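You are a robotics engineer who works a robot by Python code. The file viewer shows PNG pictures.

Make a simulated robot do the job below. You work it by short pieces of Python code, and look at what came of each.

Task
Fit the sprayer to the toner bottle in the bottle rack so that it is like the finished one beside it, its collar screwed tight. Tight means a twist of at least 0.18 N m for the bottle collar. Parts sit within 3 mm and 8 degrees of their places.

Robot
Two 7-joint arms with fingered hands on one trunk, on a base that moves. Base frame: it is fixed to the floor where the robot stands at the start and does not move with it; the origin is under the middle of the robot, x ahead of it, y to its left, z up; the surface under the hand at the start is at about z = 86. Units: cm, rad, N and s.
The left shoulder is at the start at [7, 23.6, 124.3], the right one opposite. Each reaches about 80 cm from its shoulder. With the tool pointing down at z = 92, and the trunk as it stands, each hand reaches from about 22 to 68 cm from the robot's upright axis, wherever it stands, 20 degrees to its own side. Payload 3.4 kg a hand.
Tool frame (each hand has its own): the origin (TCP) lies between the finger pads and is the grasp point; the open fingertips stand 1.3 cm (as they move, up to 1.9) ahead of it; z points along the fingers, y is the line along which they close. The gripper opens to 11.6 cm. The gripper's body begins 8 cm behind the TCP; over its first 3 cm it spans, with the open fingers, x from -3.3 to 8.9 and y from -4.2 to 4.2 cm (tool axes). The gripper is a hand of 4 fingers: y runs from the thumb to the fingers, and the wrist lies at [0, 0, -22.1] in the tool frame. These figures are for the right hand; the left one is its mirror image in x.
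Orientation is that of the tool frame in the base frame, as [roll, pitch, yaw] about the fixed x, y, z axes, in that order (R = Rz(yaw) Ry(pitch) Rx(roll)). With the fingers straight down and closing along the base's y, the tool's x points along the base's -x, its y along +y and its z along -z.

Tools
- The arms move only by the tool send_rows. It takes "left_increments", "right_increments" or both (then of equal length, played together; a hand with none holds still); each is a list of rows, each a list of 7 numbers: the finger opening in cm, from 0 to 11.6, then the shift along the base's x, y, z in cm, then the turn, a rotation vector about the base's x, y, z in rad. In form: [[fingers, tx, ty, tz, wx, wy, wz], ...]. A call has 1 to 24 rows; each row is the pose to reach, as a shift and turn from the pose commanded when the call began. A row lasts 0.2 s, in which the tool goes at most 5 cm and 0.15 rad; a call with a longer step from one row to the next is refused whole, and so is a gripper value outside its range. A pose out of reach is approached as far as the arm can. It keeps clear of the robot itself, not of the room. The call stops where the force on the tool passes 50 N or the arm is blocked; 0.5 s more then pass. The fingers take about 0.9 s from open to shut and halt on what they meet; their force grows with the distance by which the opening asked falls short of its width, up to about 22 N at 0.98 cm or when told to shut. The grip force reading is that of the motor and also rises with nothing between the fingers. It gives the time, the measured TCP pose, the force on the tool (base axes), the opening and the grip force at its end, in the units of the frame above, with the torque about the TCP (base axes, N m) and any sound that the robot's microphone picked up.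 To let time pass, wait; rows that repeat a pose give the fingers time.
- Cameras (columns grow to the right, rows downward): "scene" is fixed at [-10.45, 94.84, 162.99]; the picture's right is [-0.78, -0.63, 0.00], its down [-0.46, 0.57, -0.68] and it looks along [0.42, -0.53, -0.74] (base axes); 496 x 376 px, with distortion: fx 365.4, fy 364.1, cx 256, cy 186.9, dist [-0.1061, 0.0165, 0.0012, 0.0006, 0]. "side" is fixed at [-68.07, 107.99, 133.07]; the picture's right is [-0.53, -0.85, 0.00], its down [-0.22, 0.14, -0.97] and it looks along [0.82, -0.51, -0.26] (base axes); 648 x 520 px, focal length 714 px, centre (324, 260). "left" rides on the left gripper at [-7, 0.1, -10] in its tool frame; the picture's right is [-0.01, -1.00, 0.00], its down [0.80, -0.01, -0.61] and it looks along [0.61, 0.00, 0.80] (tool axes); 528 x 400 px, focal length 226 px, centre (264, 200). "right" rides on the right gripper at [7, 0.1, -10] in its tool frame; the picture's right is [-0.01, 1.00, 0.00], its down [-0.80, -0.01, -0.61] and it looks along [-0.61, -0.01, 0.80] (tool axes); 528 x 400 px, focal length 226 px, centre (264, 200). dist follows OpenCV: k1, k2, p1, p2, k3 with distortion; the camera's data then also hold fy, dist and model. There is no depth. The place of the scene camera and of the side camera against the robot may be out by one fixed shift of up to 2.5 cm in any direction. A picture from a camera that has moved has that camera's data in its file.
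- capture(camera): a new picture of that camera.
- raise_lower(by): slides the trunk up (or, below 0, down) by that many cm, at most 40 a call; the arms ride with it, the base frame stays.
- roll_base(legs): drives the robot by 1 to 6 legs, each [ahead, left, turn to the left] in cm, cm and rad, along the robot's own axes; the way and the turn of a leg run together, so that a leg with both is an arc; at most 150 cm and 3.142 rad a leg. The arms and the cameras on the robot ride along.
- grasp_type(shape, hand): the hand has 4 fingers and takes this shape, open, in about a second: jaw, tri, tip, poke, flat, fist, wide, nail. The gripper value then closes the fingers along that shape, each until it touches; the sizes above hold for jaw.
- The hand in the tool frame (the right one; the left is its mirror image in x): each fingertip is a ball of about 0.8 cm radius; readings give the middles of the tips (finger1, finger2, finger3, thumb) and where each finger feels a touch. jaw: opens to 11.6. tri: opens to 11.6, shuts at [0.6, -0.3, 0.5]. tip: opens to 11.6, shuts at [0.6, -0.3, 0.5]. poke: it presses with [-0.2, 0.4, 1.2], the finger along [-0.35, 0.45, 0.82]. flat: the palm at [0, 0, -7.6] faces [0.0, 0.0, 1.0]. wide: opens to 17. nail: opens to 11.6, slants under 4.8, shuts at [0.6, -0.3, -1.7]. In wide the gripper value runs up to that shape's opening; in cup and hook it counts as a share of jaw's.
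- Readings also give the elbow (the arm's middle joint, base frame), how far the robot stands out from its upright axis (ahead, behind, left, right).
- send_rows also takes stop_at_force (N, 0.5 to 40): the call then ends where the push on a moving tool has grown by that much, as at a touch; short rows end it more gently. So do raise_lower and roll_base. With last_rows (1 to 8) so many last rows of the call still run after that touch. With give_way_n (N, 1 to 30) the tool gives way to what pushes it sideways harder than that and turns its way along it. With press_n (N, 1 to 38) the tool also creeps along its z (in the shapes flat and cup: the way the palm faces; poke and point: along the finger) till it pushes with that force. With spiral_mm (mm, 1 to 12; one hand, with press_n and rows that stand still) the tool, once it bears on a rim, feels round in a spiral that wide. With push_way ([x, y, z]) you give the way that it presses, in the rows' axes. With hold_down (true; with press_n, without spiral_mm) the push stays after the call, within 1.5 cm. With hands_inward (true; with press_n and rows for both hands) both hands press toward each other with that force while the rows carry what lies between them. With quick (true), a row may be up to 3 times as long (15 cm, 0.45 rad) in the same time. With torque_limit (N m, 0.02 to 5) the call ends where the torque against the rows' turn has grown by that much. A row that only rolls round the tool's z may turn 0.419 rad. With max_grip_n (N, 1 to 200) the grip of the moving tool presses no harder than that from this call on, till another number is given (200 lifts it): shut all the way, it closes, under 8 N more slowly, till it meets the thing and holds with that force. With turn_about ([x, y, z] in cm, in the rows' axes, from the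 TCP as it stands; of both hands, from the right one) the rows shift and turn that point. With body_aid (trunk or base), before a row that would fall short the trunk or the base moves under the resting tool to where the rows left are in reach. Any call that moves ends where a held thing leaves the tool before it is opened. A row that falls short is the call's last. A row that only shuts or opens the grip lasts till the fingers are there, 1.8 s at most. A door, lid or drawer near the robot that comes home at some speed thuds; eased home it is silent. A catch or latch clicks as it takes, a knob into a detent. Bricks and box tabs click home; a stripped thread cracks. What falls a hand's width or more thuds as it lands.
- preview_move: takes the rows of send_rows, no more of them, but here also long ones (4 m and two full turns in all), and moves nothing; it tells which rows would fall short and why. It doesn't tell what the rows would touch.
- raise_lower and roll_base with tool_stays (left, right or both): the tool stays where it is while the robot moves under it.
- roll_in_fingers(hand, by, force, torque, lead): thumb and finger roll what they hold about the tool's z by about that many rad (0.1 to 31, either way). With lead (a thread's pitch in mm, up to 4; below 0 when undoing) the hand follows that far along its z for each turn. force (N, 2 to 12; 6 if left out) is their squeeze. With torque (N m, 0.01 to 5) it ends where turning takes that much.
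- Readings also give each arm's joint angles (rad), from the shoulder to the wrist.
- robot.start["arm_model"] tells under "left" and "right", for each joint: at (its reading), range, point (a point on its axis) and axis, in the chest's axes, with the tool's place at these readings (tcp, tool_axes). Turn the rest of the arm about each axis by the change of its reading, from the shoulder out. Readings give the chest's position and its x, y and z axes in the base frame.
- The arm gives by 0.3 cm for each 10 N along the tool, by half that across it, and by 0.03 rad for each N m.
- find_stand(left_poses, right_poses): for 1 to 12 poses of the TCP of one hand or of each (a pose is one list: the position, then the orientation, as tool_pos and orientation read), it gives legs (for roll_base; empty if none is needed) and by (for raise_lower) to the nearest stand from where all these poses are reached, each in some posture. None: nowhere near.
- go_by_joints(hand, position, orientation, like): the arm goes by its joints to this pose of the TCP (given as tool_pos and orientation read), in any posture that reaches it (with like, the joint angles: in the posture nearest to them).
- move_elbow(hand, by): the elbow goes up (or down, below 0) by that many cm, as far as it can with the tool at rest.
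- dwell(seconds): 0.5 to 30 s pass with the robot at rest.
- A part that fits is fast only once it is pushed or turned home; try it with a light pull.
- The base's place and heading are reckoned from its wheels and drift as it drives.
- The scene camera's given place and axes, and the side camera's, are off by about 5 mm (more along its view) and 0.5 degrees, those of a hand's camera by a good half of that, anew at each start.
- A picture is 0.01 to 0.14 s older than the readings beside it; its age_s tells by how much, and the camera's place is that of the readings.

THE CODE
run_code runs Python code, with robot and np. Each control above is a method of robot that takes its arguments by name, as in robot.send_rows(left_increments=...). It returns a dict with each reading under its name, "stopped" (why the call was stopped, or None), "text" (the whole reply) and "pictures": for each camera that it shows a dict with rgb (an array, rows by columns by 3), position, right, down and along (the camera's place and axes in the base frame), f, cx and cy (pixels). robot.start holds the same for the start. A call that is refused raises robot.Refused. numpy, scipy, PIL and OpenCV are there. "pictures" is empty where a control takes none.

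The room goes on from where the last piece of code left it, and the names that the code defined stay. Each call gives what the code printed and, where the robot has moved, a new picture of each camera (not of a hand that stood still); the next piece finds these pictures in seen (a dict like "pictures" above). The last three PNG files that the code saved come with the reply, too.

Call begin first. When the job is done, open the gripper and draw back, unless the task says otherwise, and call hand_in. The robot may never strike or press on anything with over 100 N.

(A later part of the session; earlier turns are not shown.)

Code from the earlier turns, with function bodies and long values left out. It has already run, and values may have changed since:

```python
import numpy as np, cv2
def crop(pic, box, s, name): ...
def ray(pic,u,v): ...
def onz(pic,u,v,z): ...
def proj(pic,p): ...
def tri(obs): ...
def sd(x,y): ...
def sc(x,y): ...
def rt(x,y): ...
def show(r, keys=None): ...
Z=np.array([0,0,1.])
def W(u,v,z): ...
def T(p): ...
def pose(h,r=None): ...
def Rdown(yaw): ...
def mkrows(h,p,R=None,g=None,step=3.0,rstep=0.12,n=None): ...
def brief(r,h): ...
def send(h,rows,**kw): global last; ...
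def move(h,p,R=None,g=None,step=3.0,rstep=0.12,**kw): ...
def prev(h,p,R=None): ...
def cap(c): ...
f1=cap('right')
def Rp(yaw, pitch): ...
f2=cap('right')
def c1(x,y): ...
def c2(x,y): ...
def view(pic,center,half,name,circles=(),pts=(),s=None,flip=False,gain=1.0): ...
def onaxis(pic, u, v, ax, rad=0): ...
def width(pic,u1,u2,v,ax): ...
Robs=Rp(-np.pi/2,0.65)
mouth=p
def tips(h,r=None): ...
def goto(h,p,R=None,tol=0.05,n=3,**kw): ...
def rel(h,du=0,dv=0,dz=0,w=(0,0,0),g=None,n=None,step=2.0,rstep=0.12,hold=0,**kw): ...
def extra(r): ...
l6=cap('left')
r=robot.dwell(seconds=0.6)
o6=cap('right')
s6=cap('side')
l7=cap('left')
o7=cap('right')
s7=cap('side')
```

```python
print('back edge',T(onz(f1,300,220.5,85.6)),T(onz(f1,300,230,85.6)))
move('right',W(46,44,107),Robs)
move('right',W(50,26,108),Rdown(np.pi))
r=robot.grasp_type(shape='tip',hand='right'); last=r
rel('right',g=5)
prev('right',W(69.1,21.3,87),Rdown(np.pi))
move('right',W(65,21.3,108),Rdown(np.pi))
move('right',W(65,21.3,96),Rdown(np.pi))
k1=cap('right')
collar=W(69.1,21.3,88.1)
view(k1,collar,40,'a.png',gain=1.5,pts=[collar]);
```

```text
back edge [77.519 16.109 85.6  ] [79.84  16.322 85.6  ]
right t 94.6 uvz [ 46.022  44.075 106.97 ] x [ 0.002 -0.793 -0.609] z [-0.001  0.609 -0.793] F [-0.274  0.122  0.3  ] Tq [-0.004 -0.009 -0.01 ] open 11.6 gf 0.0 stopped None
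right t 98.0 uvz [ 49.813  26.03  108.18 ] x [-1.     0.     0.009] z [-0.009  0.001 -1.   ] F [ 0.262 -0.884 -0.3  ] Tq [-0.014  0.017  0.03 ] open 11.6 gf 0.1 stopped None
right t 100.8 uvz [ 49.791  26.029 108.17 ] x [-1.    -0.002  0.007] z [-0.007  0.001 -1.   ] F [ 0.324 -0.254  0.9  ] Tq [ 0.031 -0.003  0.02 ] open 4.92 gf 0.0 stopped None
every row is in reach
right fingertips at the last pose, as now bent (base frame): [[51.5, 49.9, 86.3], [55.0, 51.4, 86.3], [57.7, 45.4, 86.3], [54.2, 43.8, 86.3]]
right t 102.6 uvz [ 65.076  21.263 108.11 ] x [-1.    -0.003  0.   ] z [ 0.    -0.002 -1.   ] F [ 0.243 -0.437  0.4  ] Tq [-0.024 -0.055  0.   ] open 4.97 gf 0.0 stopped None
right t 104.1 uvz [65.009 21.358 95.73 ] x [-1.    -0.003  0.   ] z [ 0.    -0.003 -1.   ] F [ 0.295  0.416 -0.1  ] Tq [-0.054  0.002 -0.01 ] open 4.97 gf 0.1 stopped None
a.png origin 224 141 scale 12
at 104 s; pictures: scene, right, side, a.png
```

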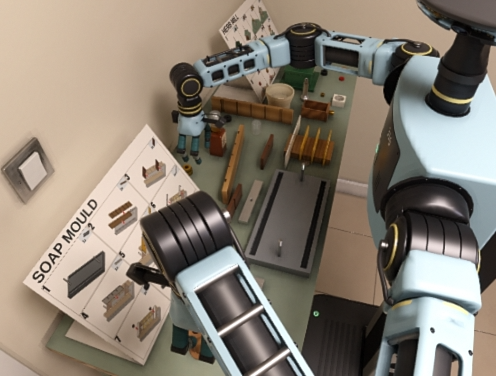

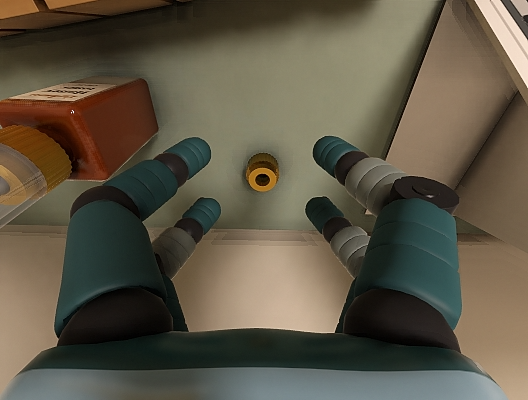

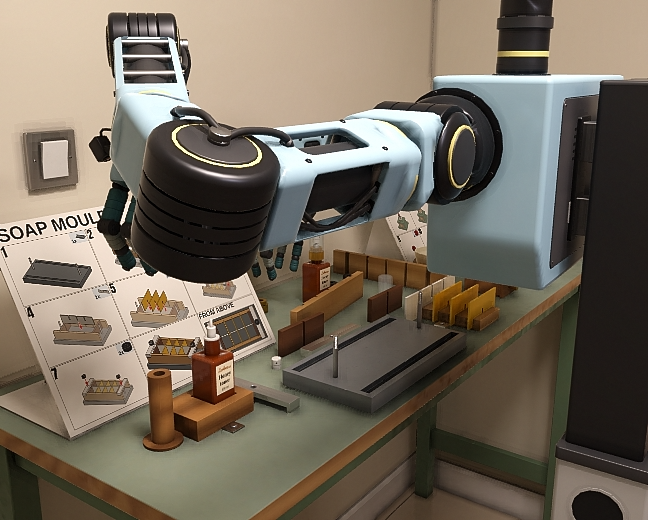

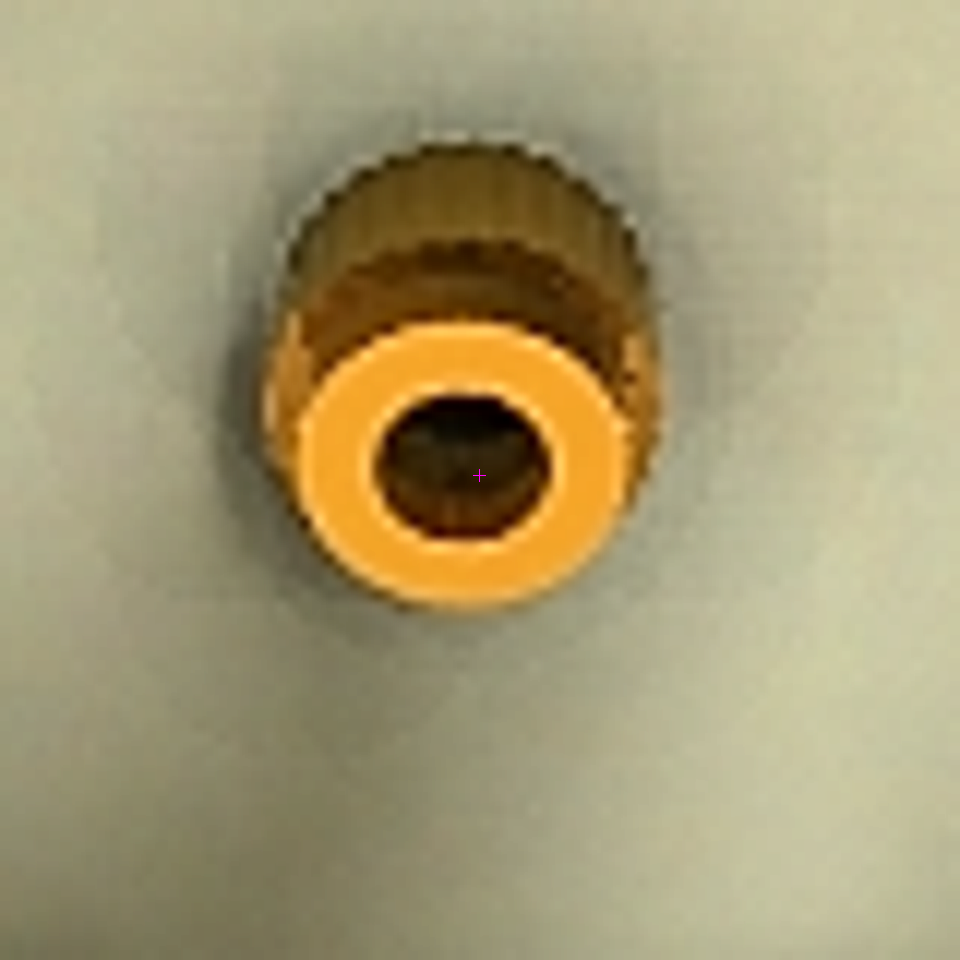

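```python
move('right',W(69,21.2,91),Rdown(np.pi),step=1.5,stop_at_force=6)
k2=cap('right')
view(k2,collar,40,'a.png',gain=1.5,pts=[collar])
view(k2,(264,175),80,'b.png',gain=1.5,pts=tips('right'));
print(last['right_fingertips'])
```

```text
right t 107.1 uvz [69.202 21.085 90.95 ] x [-1.     0.006 -0.001] z [ 0.001 -0.004 -1.   ] F [ 0.497 -0.113 -0.8  ] Tq [ 0.001 -0.022 -0.02 ] open 4.97 gf 0.0 stopped None
a.png origin 228 124 scale 12
b.png origin 184 95 scale 6
[[1.88, 3.3, 0.56], [-1.86, 3.32, 0.57], [-1.94, -3.34, 0.5], [1.93, -3.24, 0.43]]
at 107 s; pictures: scene, right, side, a.png, b.png
```

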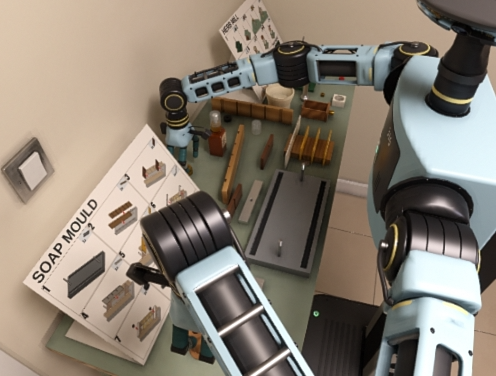

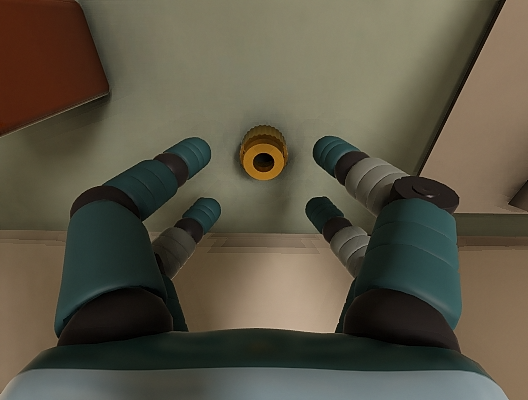

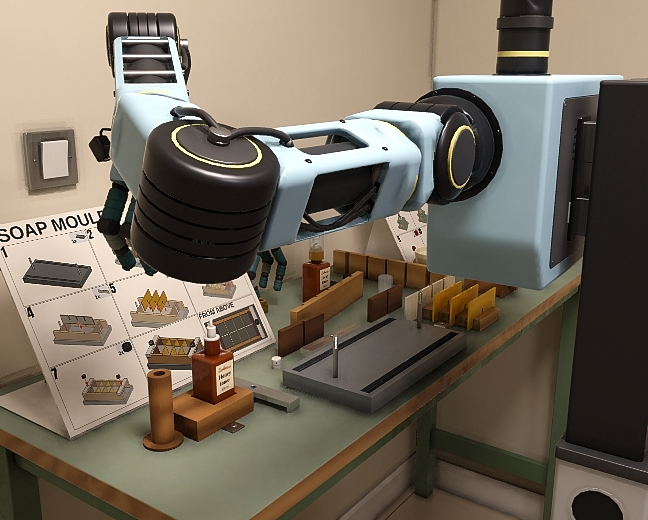

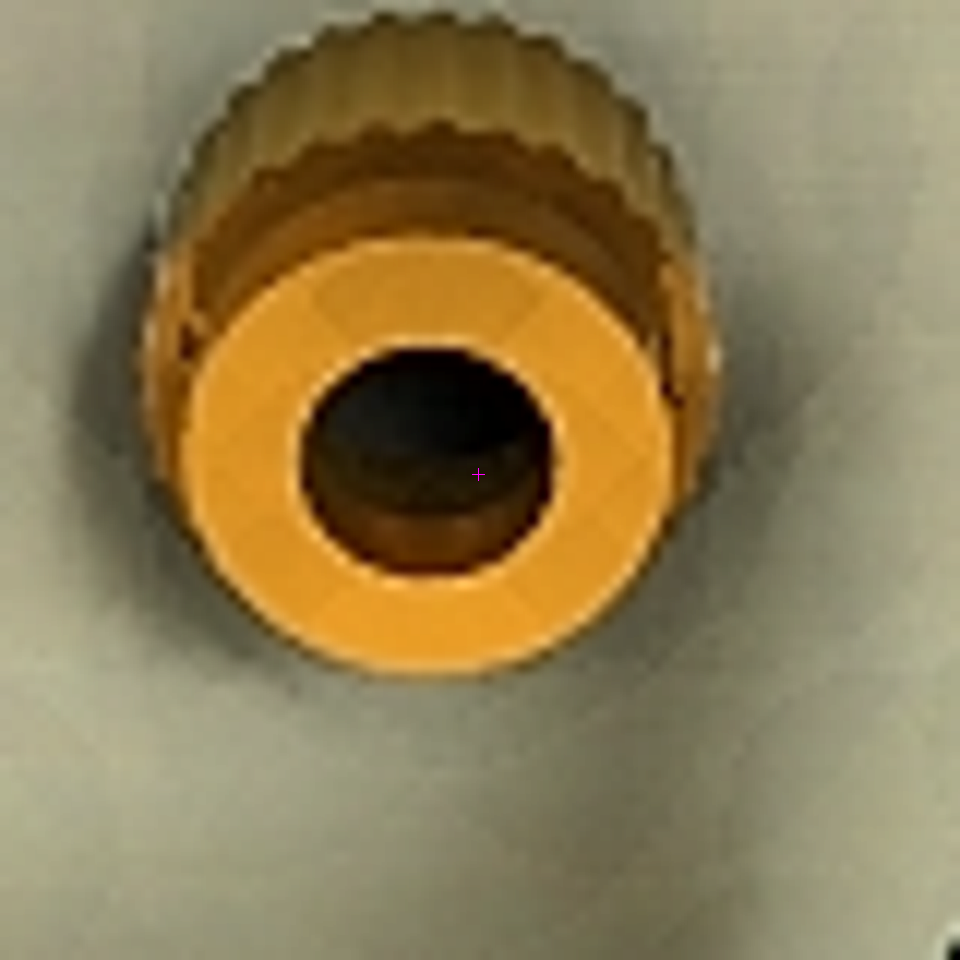

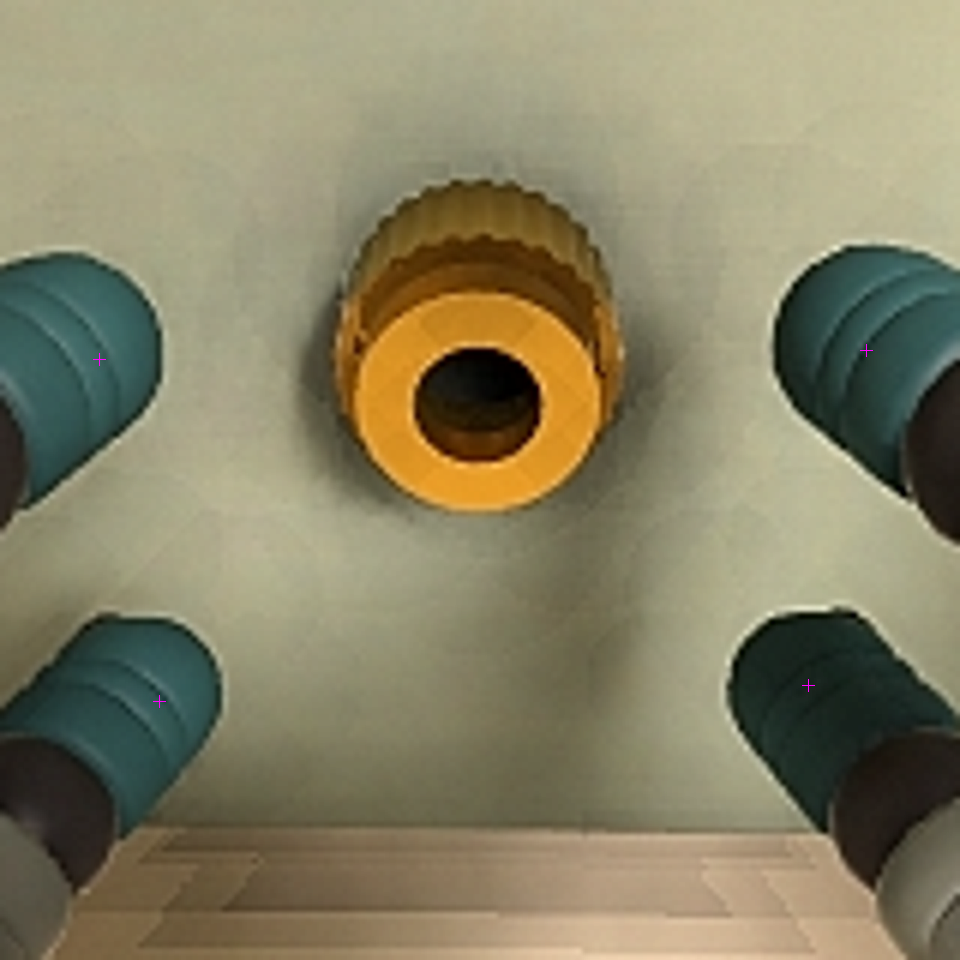

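```python
p,e=tri([(k1,224+463/12,141+466/12),(k2,228+428/12,124+461/12),(f2,367,120.5),c1(898,645)]); print(T(p),e)
q=onz(k2,228+428/12+1.5,124+461/12+1.5,88.1); print(T(q))
d=T(q-pose('right')[0]); print(d)
rel('right',d[0],d[1],-3,step=1.0,stop_at_force=4)
r=rel('right',0,0,-1.6,n=16,stop_at_force=2.5); extra(r)
k3=cap('right')
view(k3,(264,175),80,'b.png',gain=1.5,pts=tips('right'));
```

```text
[68.899 21.123 88.331] [0.06, 0.09, 0.05, 0.08]
[69.126 21.124 88.1  ]
[-0.076  0.04  -2.85 ]
right t 108.8 uvz [68.825 21.198 87.99 ] x [-1.     0.006 -0.001] z [ 0.001 -0.004 -1.   ] F [ 0.985 -0.002 -0.1  ] Tq [0.004 0.009 0.01 ] open 4.97 gf 0.1 stopped None
right t 111.2 uvz [69.107 21.116 87.26 ] x [-1.     0.007 -0.001] z [ 0.001 -0.004 -1.   ] F [-0.488 -0.111 -0.4  ] Tq [-0.005  0.013 -0.01 ] open 5.02 gf 0.1 stopped stopped in row 9 (right hand): the force on the tool changed by as much as was asked; the commanded pose now lies on the row's line, as far along as the tool got
   left_fingertips: [[-1.94, 2.46, 0.47], [1.9, 2.59, 0.42], [1.85, -2.48, 0.44], [-1.91, -2.53, 0.39]]
   right_fingertips: [[1.89, 3.3, 0.35], [-1.92, 3.31, 0.39], [-1.94, -3.34, 0.5], [1.93, -3.24, 0.43]]
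   right joints allow a turn about the tool's z of: [4.014, -1.745]
   stopped in row 9 (right hand): the force on the tool changed by as much as was asked; the commanded pose now lies on the row's line, as far along as the tool got
b.png origin 184 95 scale 6
at 111 s; pictures: scene, right, side, b.png
```

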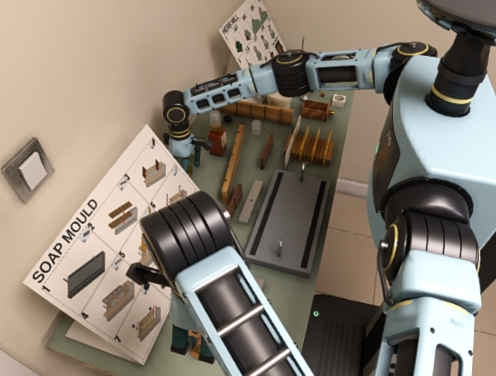

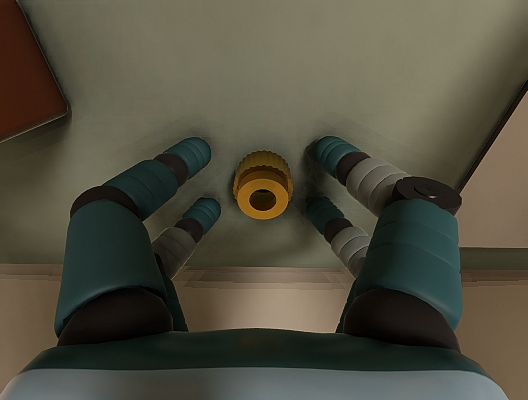

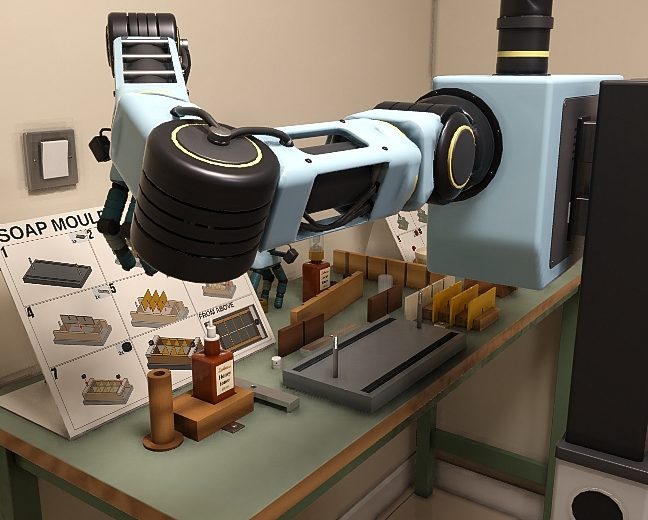

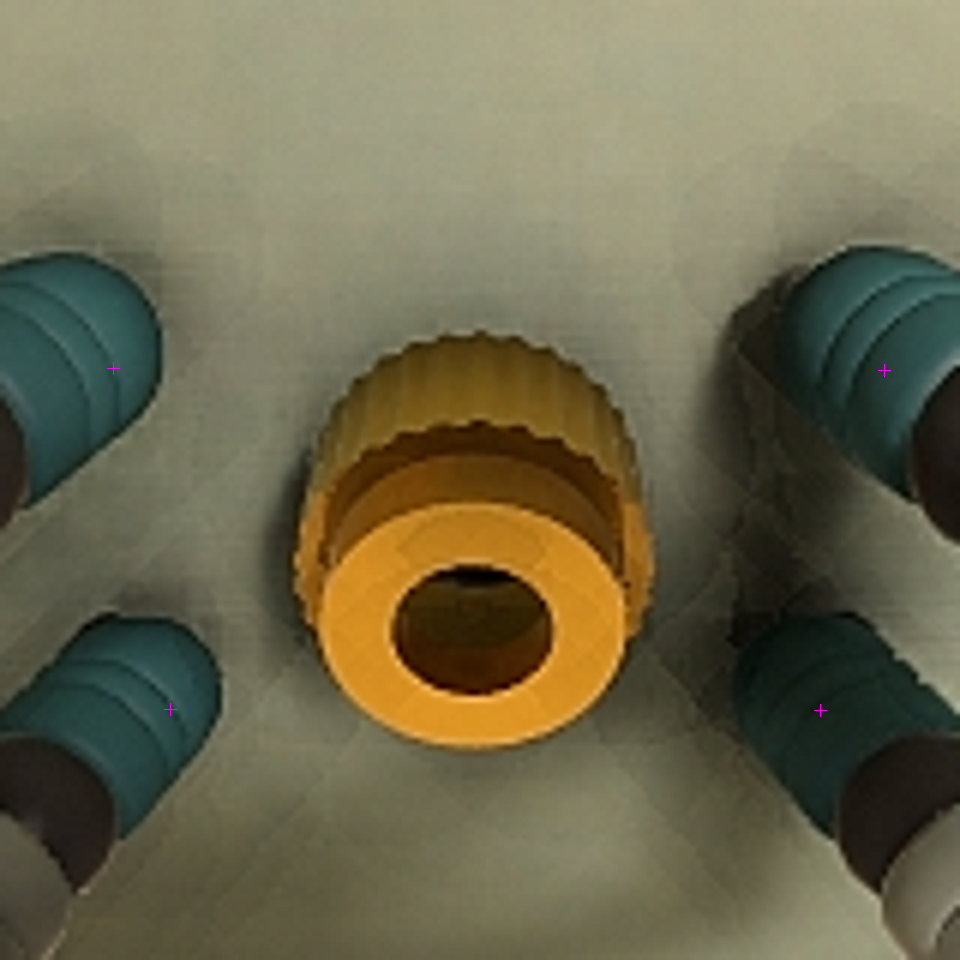

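```python
rel('right',-0.08,0,0.15)
rel('right',g=2.2)
r=rel('right',g=0,hold=3,max_grip_n=7); extra(r)
k4=cap('right')
view(k4,(264,180),60,'a.png',gain=1.5)
```

```text
right t 111.7 uvz [68.951 21.186 87.49 ] x [-1.     0.007 -0.001] z [ 0.001 -0.005 -1.   ] F [-0.144 -0.812  0.3  ] Tq [ 0.025  0.032 -0.02 ] open 5.0 gf 0.1 stopped None
right t 113.0 uvz [68.951 21.186 87.51 ] x [-1.     0.007 -0.001] z [ 0.001 -0.004 -1.   ] F [ 0.76  -0.996  0.   ] Tq [ 0.    0.   -0.02] open 2.07 gf 0.1 stopped None
right t 114.5 uvz [68.942 21.19  87.5  ] x [-1.     0.006 -0.001] z [ 0.001 -0.004 -1.   ] F [-0.344  0.701 -0.1  ] Tq [ 0.009 -0.004 -0.02 ] open 0.34 gf 6.8 stopped None
   left_mean force: [-0.02, -0.24, 0.25]
   left_fingertips: [[-1.94, 2.46, 0.47], [1.9, 2.59, 0.42], [1.85, -2.48, 0.44], [-1.91, -2.53, 0.39]]
   right_mean force: [-0.15, -0.1, 0.23]
   right_fingertips: [[1.9, 0.81, 0.39], [-1.81, 0.55, 0.29], [-1.93, -0.84, 0.38], [1.94, -0.48, 0.31]]
   right_touch: [[1.36, 0.5, 0.37], [-1.57, 0.4, 0.44], [-1.37, -0.55, 0.43], [1.55, -0.31, 0.25]]
   right joints allow a turn about the tool's z of: [4.014, -1.745]
a.png origin 204 120 scale 8
at 115 s; pictures: scene, right, side, a.png
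```

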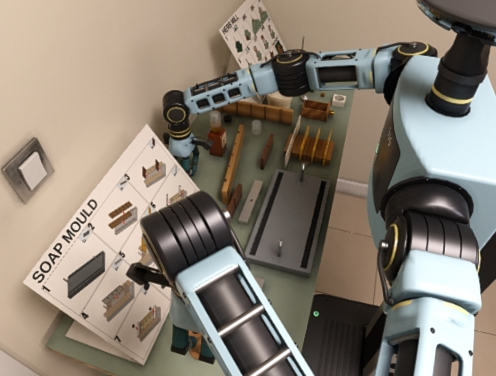

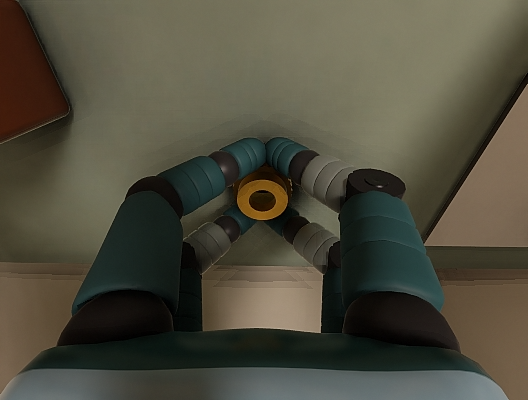

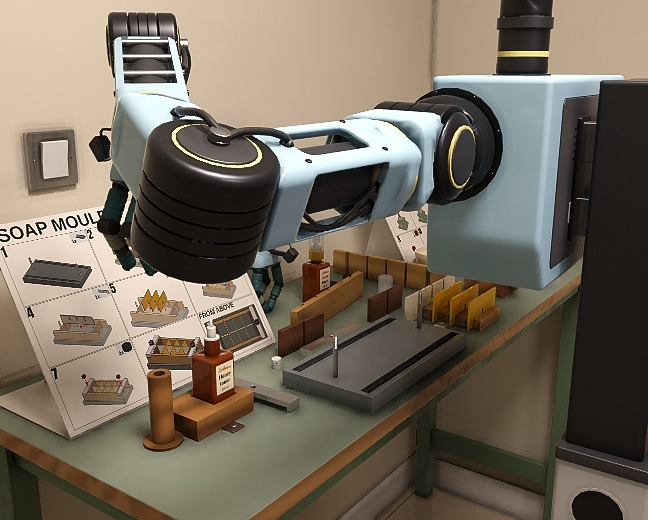

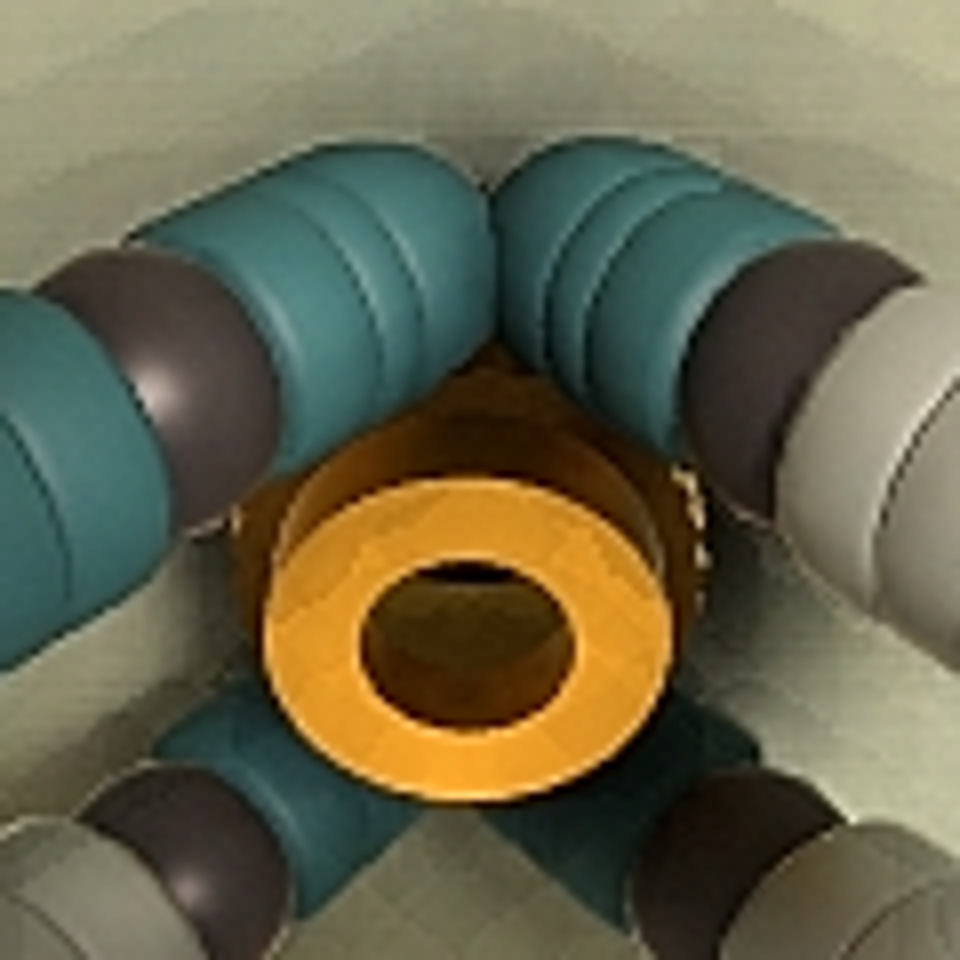

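```python
r=rel('right',0,0,3,step=0.6); extra(r)
k5=cap('right')
view(k5,(264,180),60,'a.png',gain=1.5);
```

```text
right t 116.0 uvz [68.975 21.164 90.5  ] x [-1.     0.008  0.002] z [-0.002  0.003 -1.   ] F [-0.587  1.138  0.5  ] Tq [-0.036 -0.006  0.02 ] open 0.34 gf 6.9 stopped None
   left_fingertips: [[-1.94, 2.46, 0.47], [1.9, 2.59, 0.42], [1.85, -2.48, 0.44], [-1.91, -2.53, 0.39]]
   right_fingertips: [[1.9, 0.81, 0.39], [-1.81, 0.55, 0.29], [-1.93, -0.84, 0.38], [1.94, -0.48, 0.31]]
   right_touch: [[1.37, 0.55, 0.35], [-1.54, 0.35, 0.52], [-1.36, -0.66, 0.4], [1.69, -0.3, 0.4]]
   right joints allow a turn about the tool's z of: [4.014, -1.92]
a.png origin 204 120 scale 8
at 116 s; pictures: scene, right, side, a.png
```

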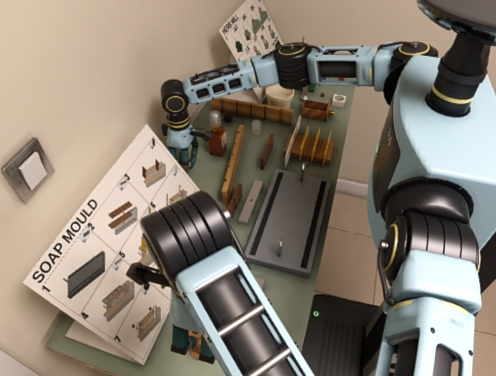

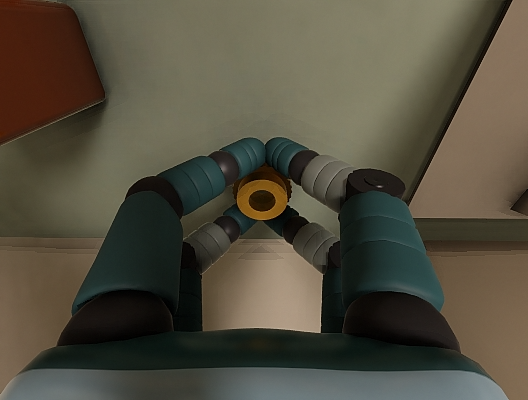

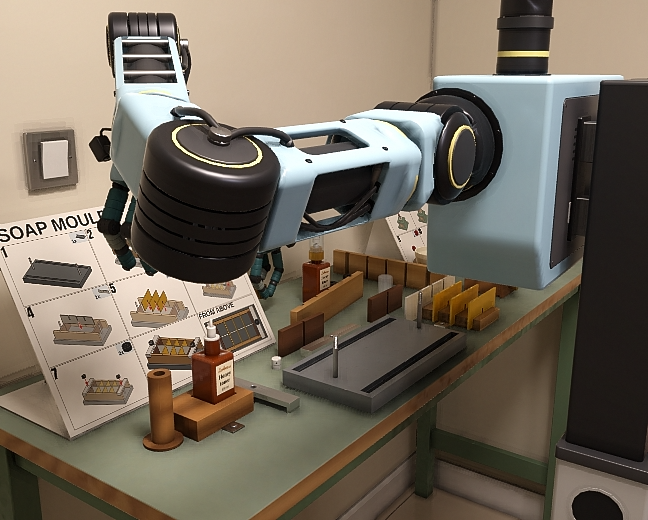

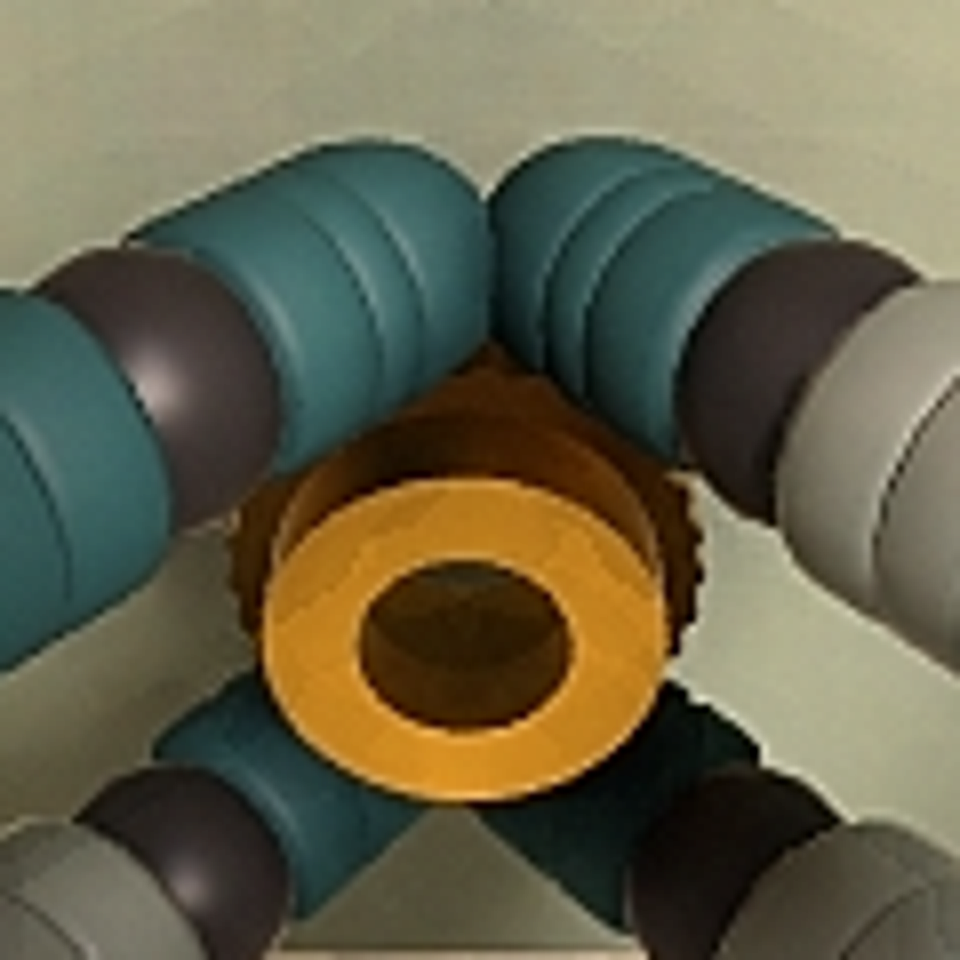

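```python
move('right',W(67,21.2,106),None,step=2)
move('right',W(48,24,107),None,step=2.5)
r=robot.roll_base(legs=[[0,3,0],[0,0,0.3]]); last=r; extra(r)
brief(r,'left'); brief(r,'right'); print(r['robot x, y, heading'])
RobsL=Rp(-np.pi/2,-0.65)
print(T(RobsL.as_matrix()[:,2]), T(RobsL.as_matrix()[:,0]))
prev('right',W(46.85,58.7,99),Rdown(np.pi))
prev('left',W(46,70,106),RobsL)
```

```text
right t 118.2 uvz [ 66.992  21.163 106.14 ] x [-1.     0.008  0.002] z [-0.002  0.003 -1.   ] F [ 0.61   0.385 -0.4  ] Tq [ 0.026  0.01  -0.02 ] open 0.35 gf 6.7 stopped None
right t 120.3 uvz [ 48.09   23.887 106.89 ] x [-1.     0.008  0.   ] z [ 0.     0.003 -1.   ] F [-0.812  0.144  0.3  ] Tq [ 0.031 -0.003 -0.02 ] open 0.35 gf 6.9 stopped None
   left_fingertips: [[-1.94, 2.46, 0.47], [1.9, 2.59, 0.42], [1.85, -2.48, 0.44], [-1.91, -2.53, 0.39]]
   right_fingertips: [[1.9, 0.81, 0.39], [-1.81, 0.55, 0.29], [-1.93, -0.84, 0.38], [1.94, -0.48, 0.31]]
   right_touch: [[1.41, 0.53, 0.31], [-1.53, 0.38, 0.62], [-1.46, -0.58, 0.33], [1.58, -0.34, 0.46]]
left t 122.2 uvz [ 29.142  84.238 112.98 ] x [-0.956 -0.293  0.006] z [-0.005 -0.005 -1.   ] F [ 0.476 -0.651  0.4  ] Tq [-0.052 -0.043 -0.02 ] open 3.59 gf 0.1 stopped None
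right t 122.2 uvz [ 50.684  39.507 106.93 ] x [-0.957 -0.289  0.004] z [-0.005  0.002 -1.   ] F [-0.426  0.519  0.2  ] Tq [-0.041  0.007 -0.04 ] open 0.35 gf 7.0 stopped None
[-9.97, 41.11, 0.72]
[ 0.    -0.605 -0.796] [ 0.    -0.796  0.605]
every row is in reach
right fingertips at the last pose, as now bent (base frame): [[16.7, 72.6, 98.6], [20.3, 74.0, 98.7], [20.9, 72.6, 98.6], [17.2, 71.4, 98.7]]
every row is in reach
left fingertips at the last pose, as now bent (base frame): [[10.5, 82.8, 104.5], [11.6, 80.0, 106.8], [16.3, 82.1, 106.8], [15.1, 84.9, 104.5]]
at 122 s; pictures: scene, right, left, side
```

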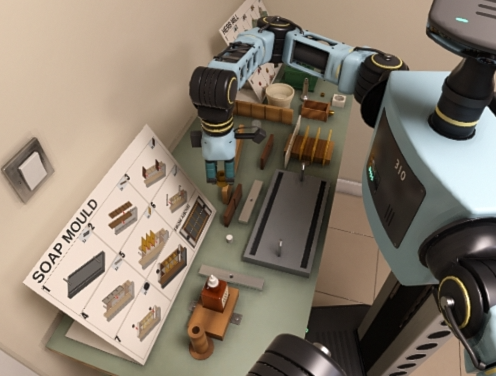

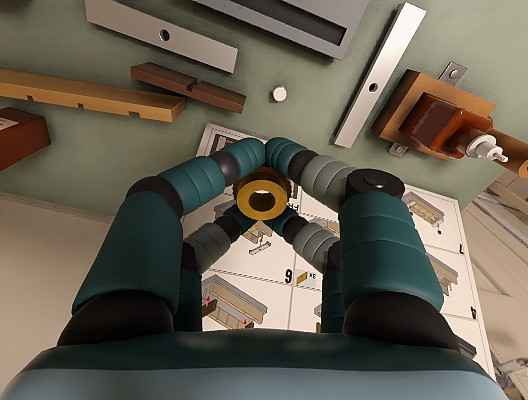

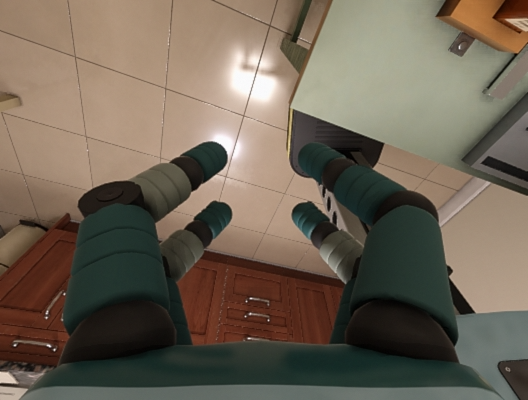

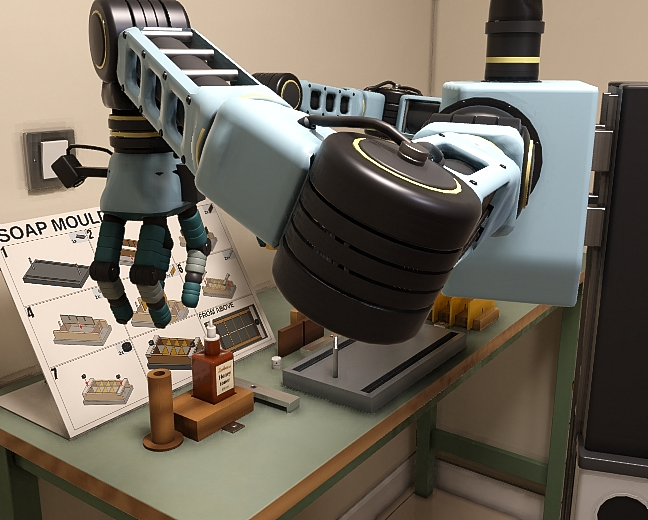

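```python
print(last['left_elbow'])
move('left',W(44,74,110),RobsL,g=11.6)
move('left',W(46.5,68.5,101),RobsL,step=2,stop_at_force=6)
print(last['left_elbow'])
m1=cap('left')
view(m1,mouth+Z*1,40,'a.png',gain=1.2,pts=[mouth])
move('right',W(47,50,105),Rdown(np.pi))
n1=cap('right')
view(n1,mouth+Z*1,40,'b.png',gain=1.2,pts=[mouth]);
```

```text
[-36.53, 85.7, 124.42]
left t 126.1 uvz [ 43.929  73.944 109.96 ] x [-0.003 -0.798  0.603] z [-0.004 -0.603 -0.798] F [ 0.091 -0.041 -0.5  ] Tq [-0.017 -0.014  0.   ] open 11.55 gf 0.0 stopped None
left t 131.1 uvz [ 46.265  68.531 101.06 ] x [ 0.002 -0.792  0.61 ] z [ 0.003 -0.61  -0.792] F [0.074 1.391 0.3  ] Tq [0.022 0.001 0.   ] open 11.55 gf 0.0 stopped None
[-17.15, 89.04, 134.53]
a.png origin 229 153 scale 12
right t 132.4 uvz [ 46.75   49.948 104.92 ] x [-1.    -0.002  0.004] z [-0.004 -0.004 -1.   ] F [-0.437 -0.243 -0.5  ] Tq [-0.009  0.004 -0.01 ] open 0.35 gf 7.7 stopped None
b.png origin 340 104 scale 12
at 132 s; pictures: scene, right, left, side, a.png, b.png
```

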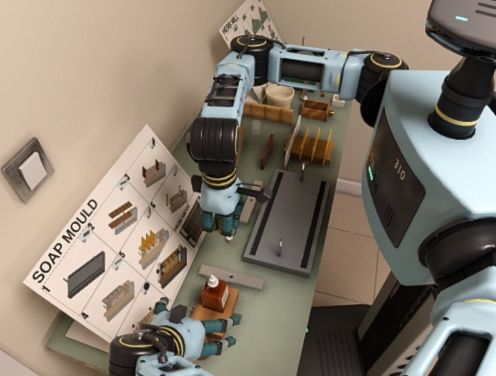

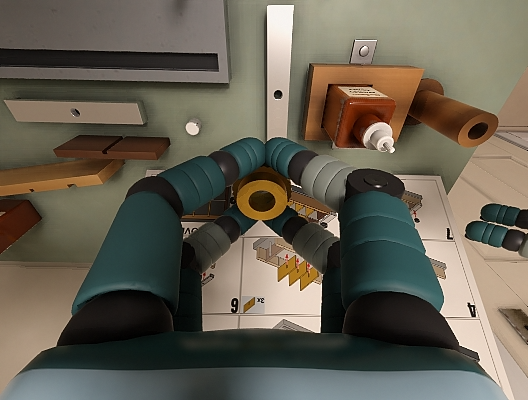

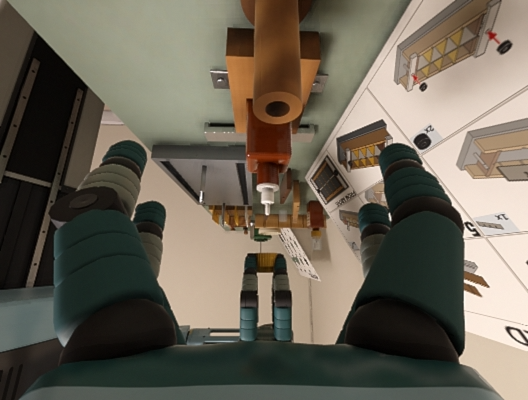

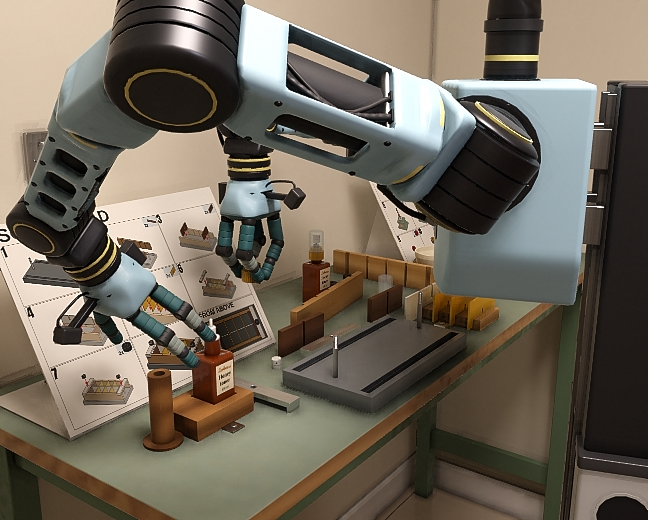

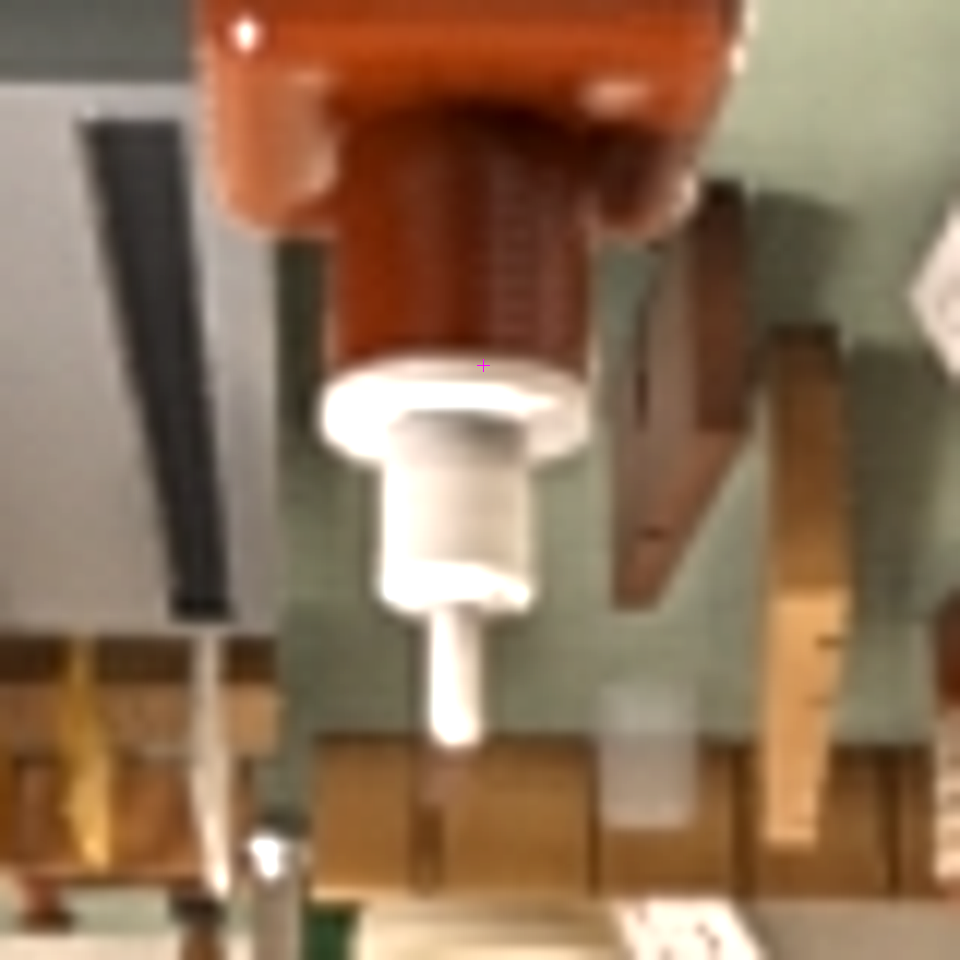

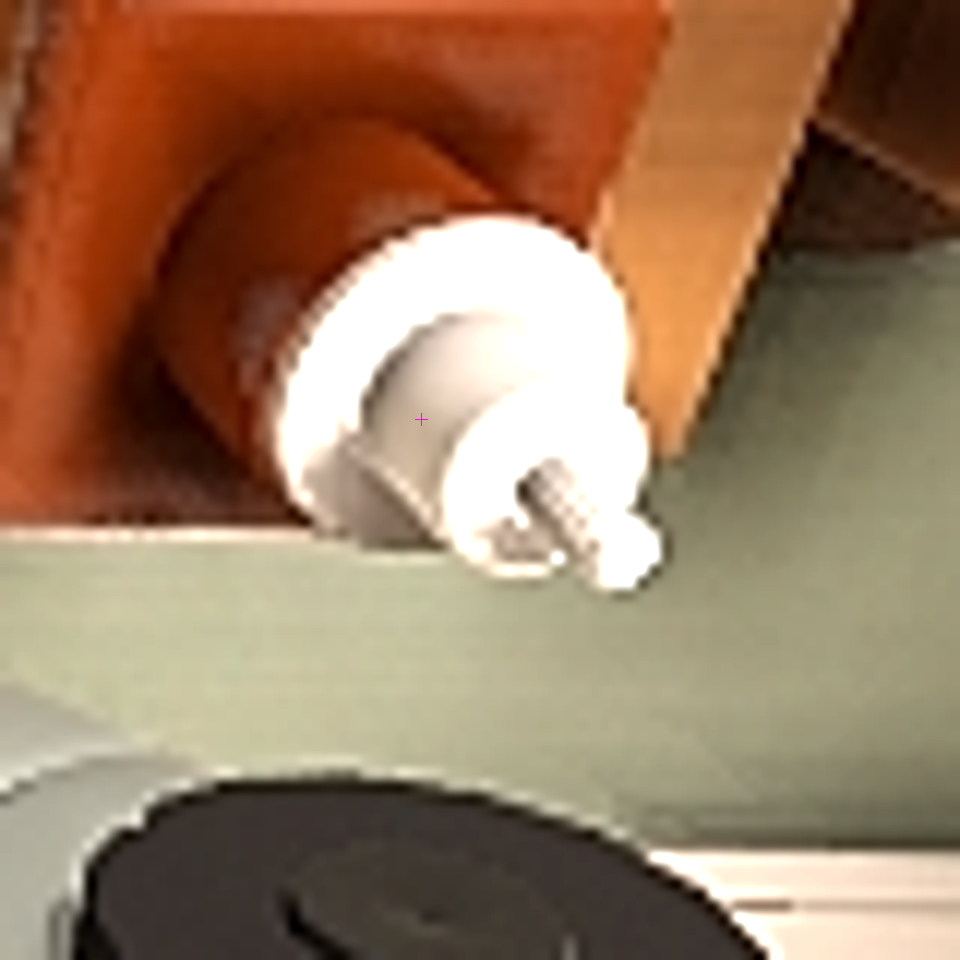

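```python
p,e=tri([(m1,229+455/12,153+735/12),(n1,340+625/12,104+555/12)]); print('stem tip',T(p),e); stem=p
p,e=tri([(m1,229+455/12,153+420/12),(n1,340+455/12,104+385/12)]); print('flange',T(p),e); flange=p
d=T(stem-pose('right')[0])
rel('right',d[0],d[1],0,step=1.5)
rel('right',0,0,-2,step=0.7,stop_at_force=4)
m2=cap('left'); n2=cap('right'); s2=cap('side')
view(m2,stem,40,'a.png',gain=1.0)
view(n2,(264,160),60,'b.png',gain=1.2);
view(s2,(212,320),40,'c.png');
```

```text
stem tip [ 46.531  58.574 100.418] [0.09, 0.09]
flange [46.533 58.655 97.793] [0.08, 0.08]
right t 134.7 uvz [ 46.714  58.573 105.1  ] x [-1.    -0.002  0.004] z [-0.004 -0.002 -1.   ] F [-0.721  0.103  0.   ] Tq [ 0.03   0.019 -0.01 ] open 0.35 gf 7.0 stopped None
right t 136.1 uvz [ 46.916  58.855 103.01 ] x [-1.    -0.002  0.004] z [-0.004 -0.002 -1.   ] F [-0.499 -0.872  0.5  ] Tq [ 0.005 -0.013 -0.03 ] open 0.35 gf 7.6 stopped None
a.png origin 225 174 scale 12
b.png origin 204 100 scale 8
c.png origin 172 280 scale 12
at 136 s; pictures: scene, right, side, a.png, b.png, c.png
```

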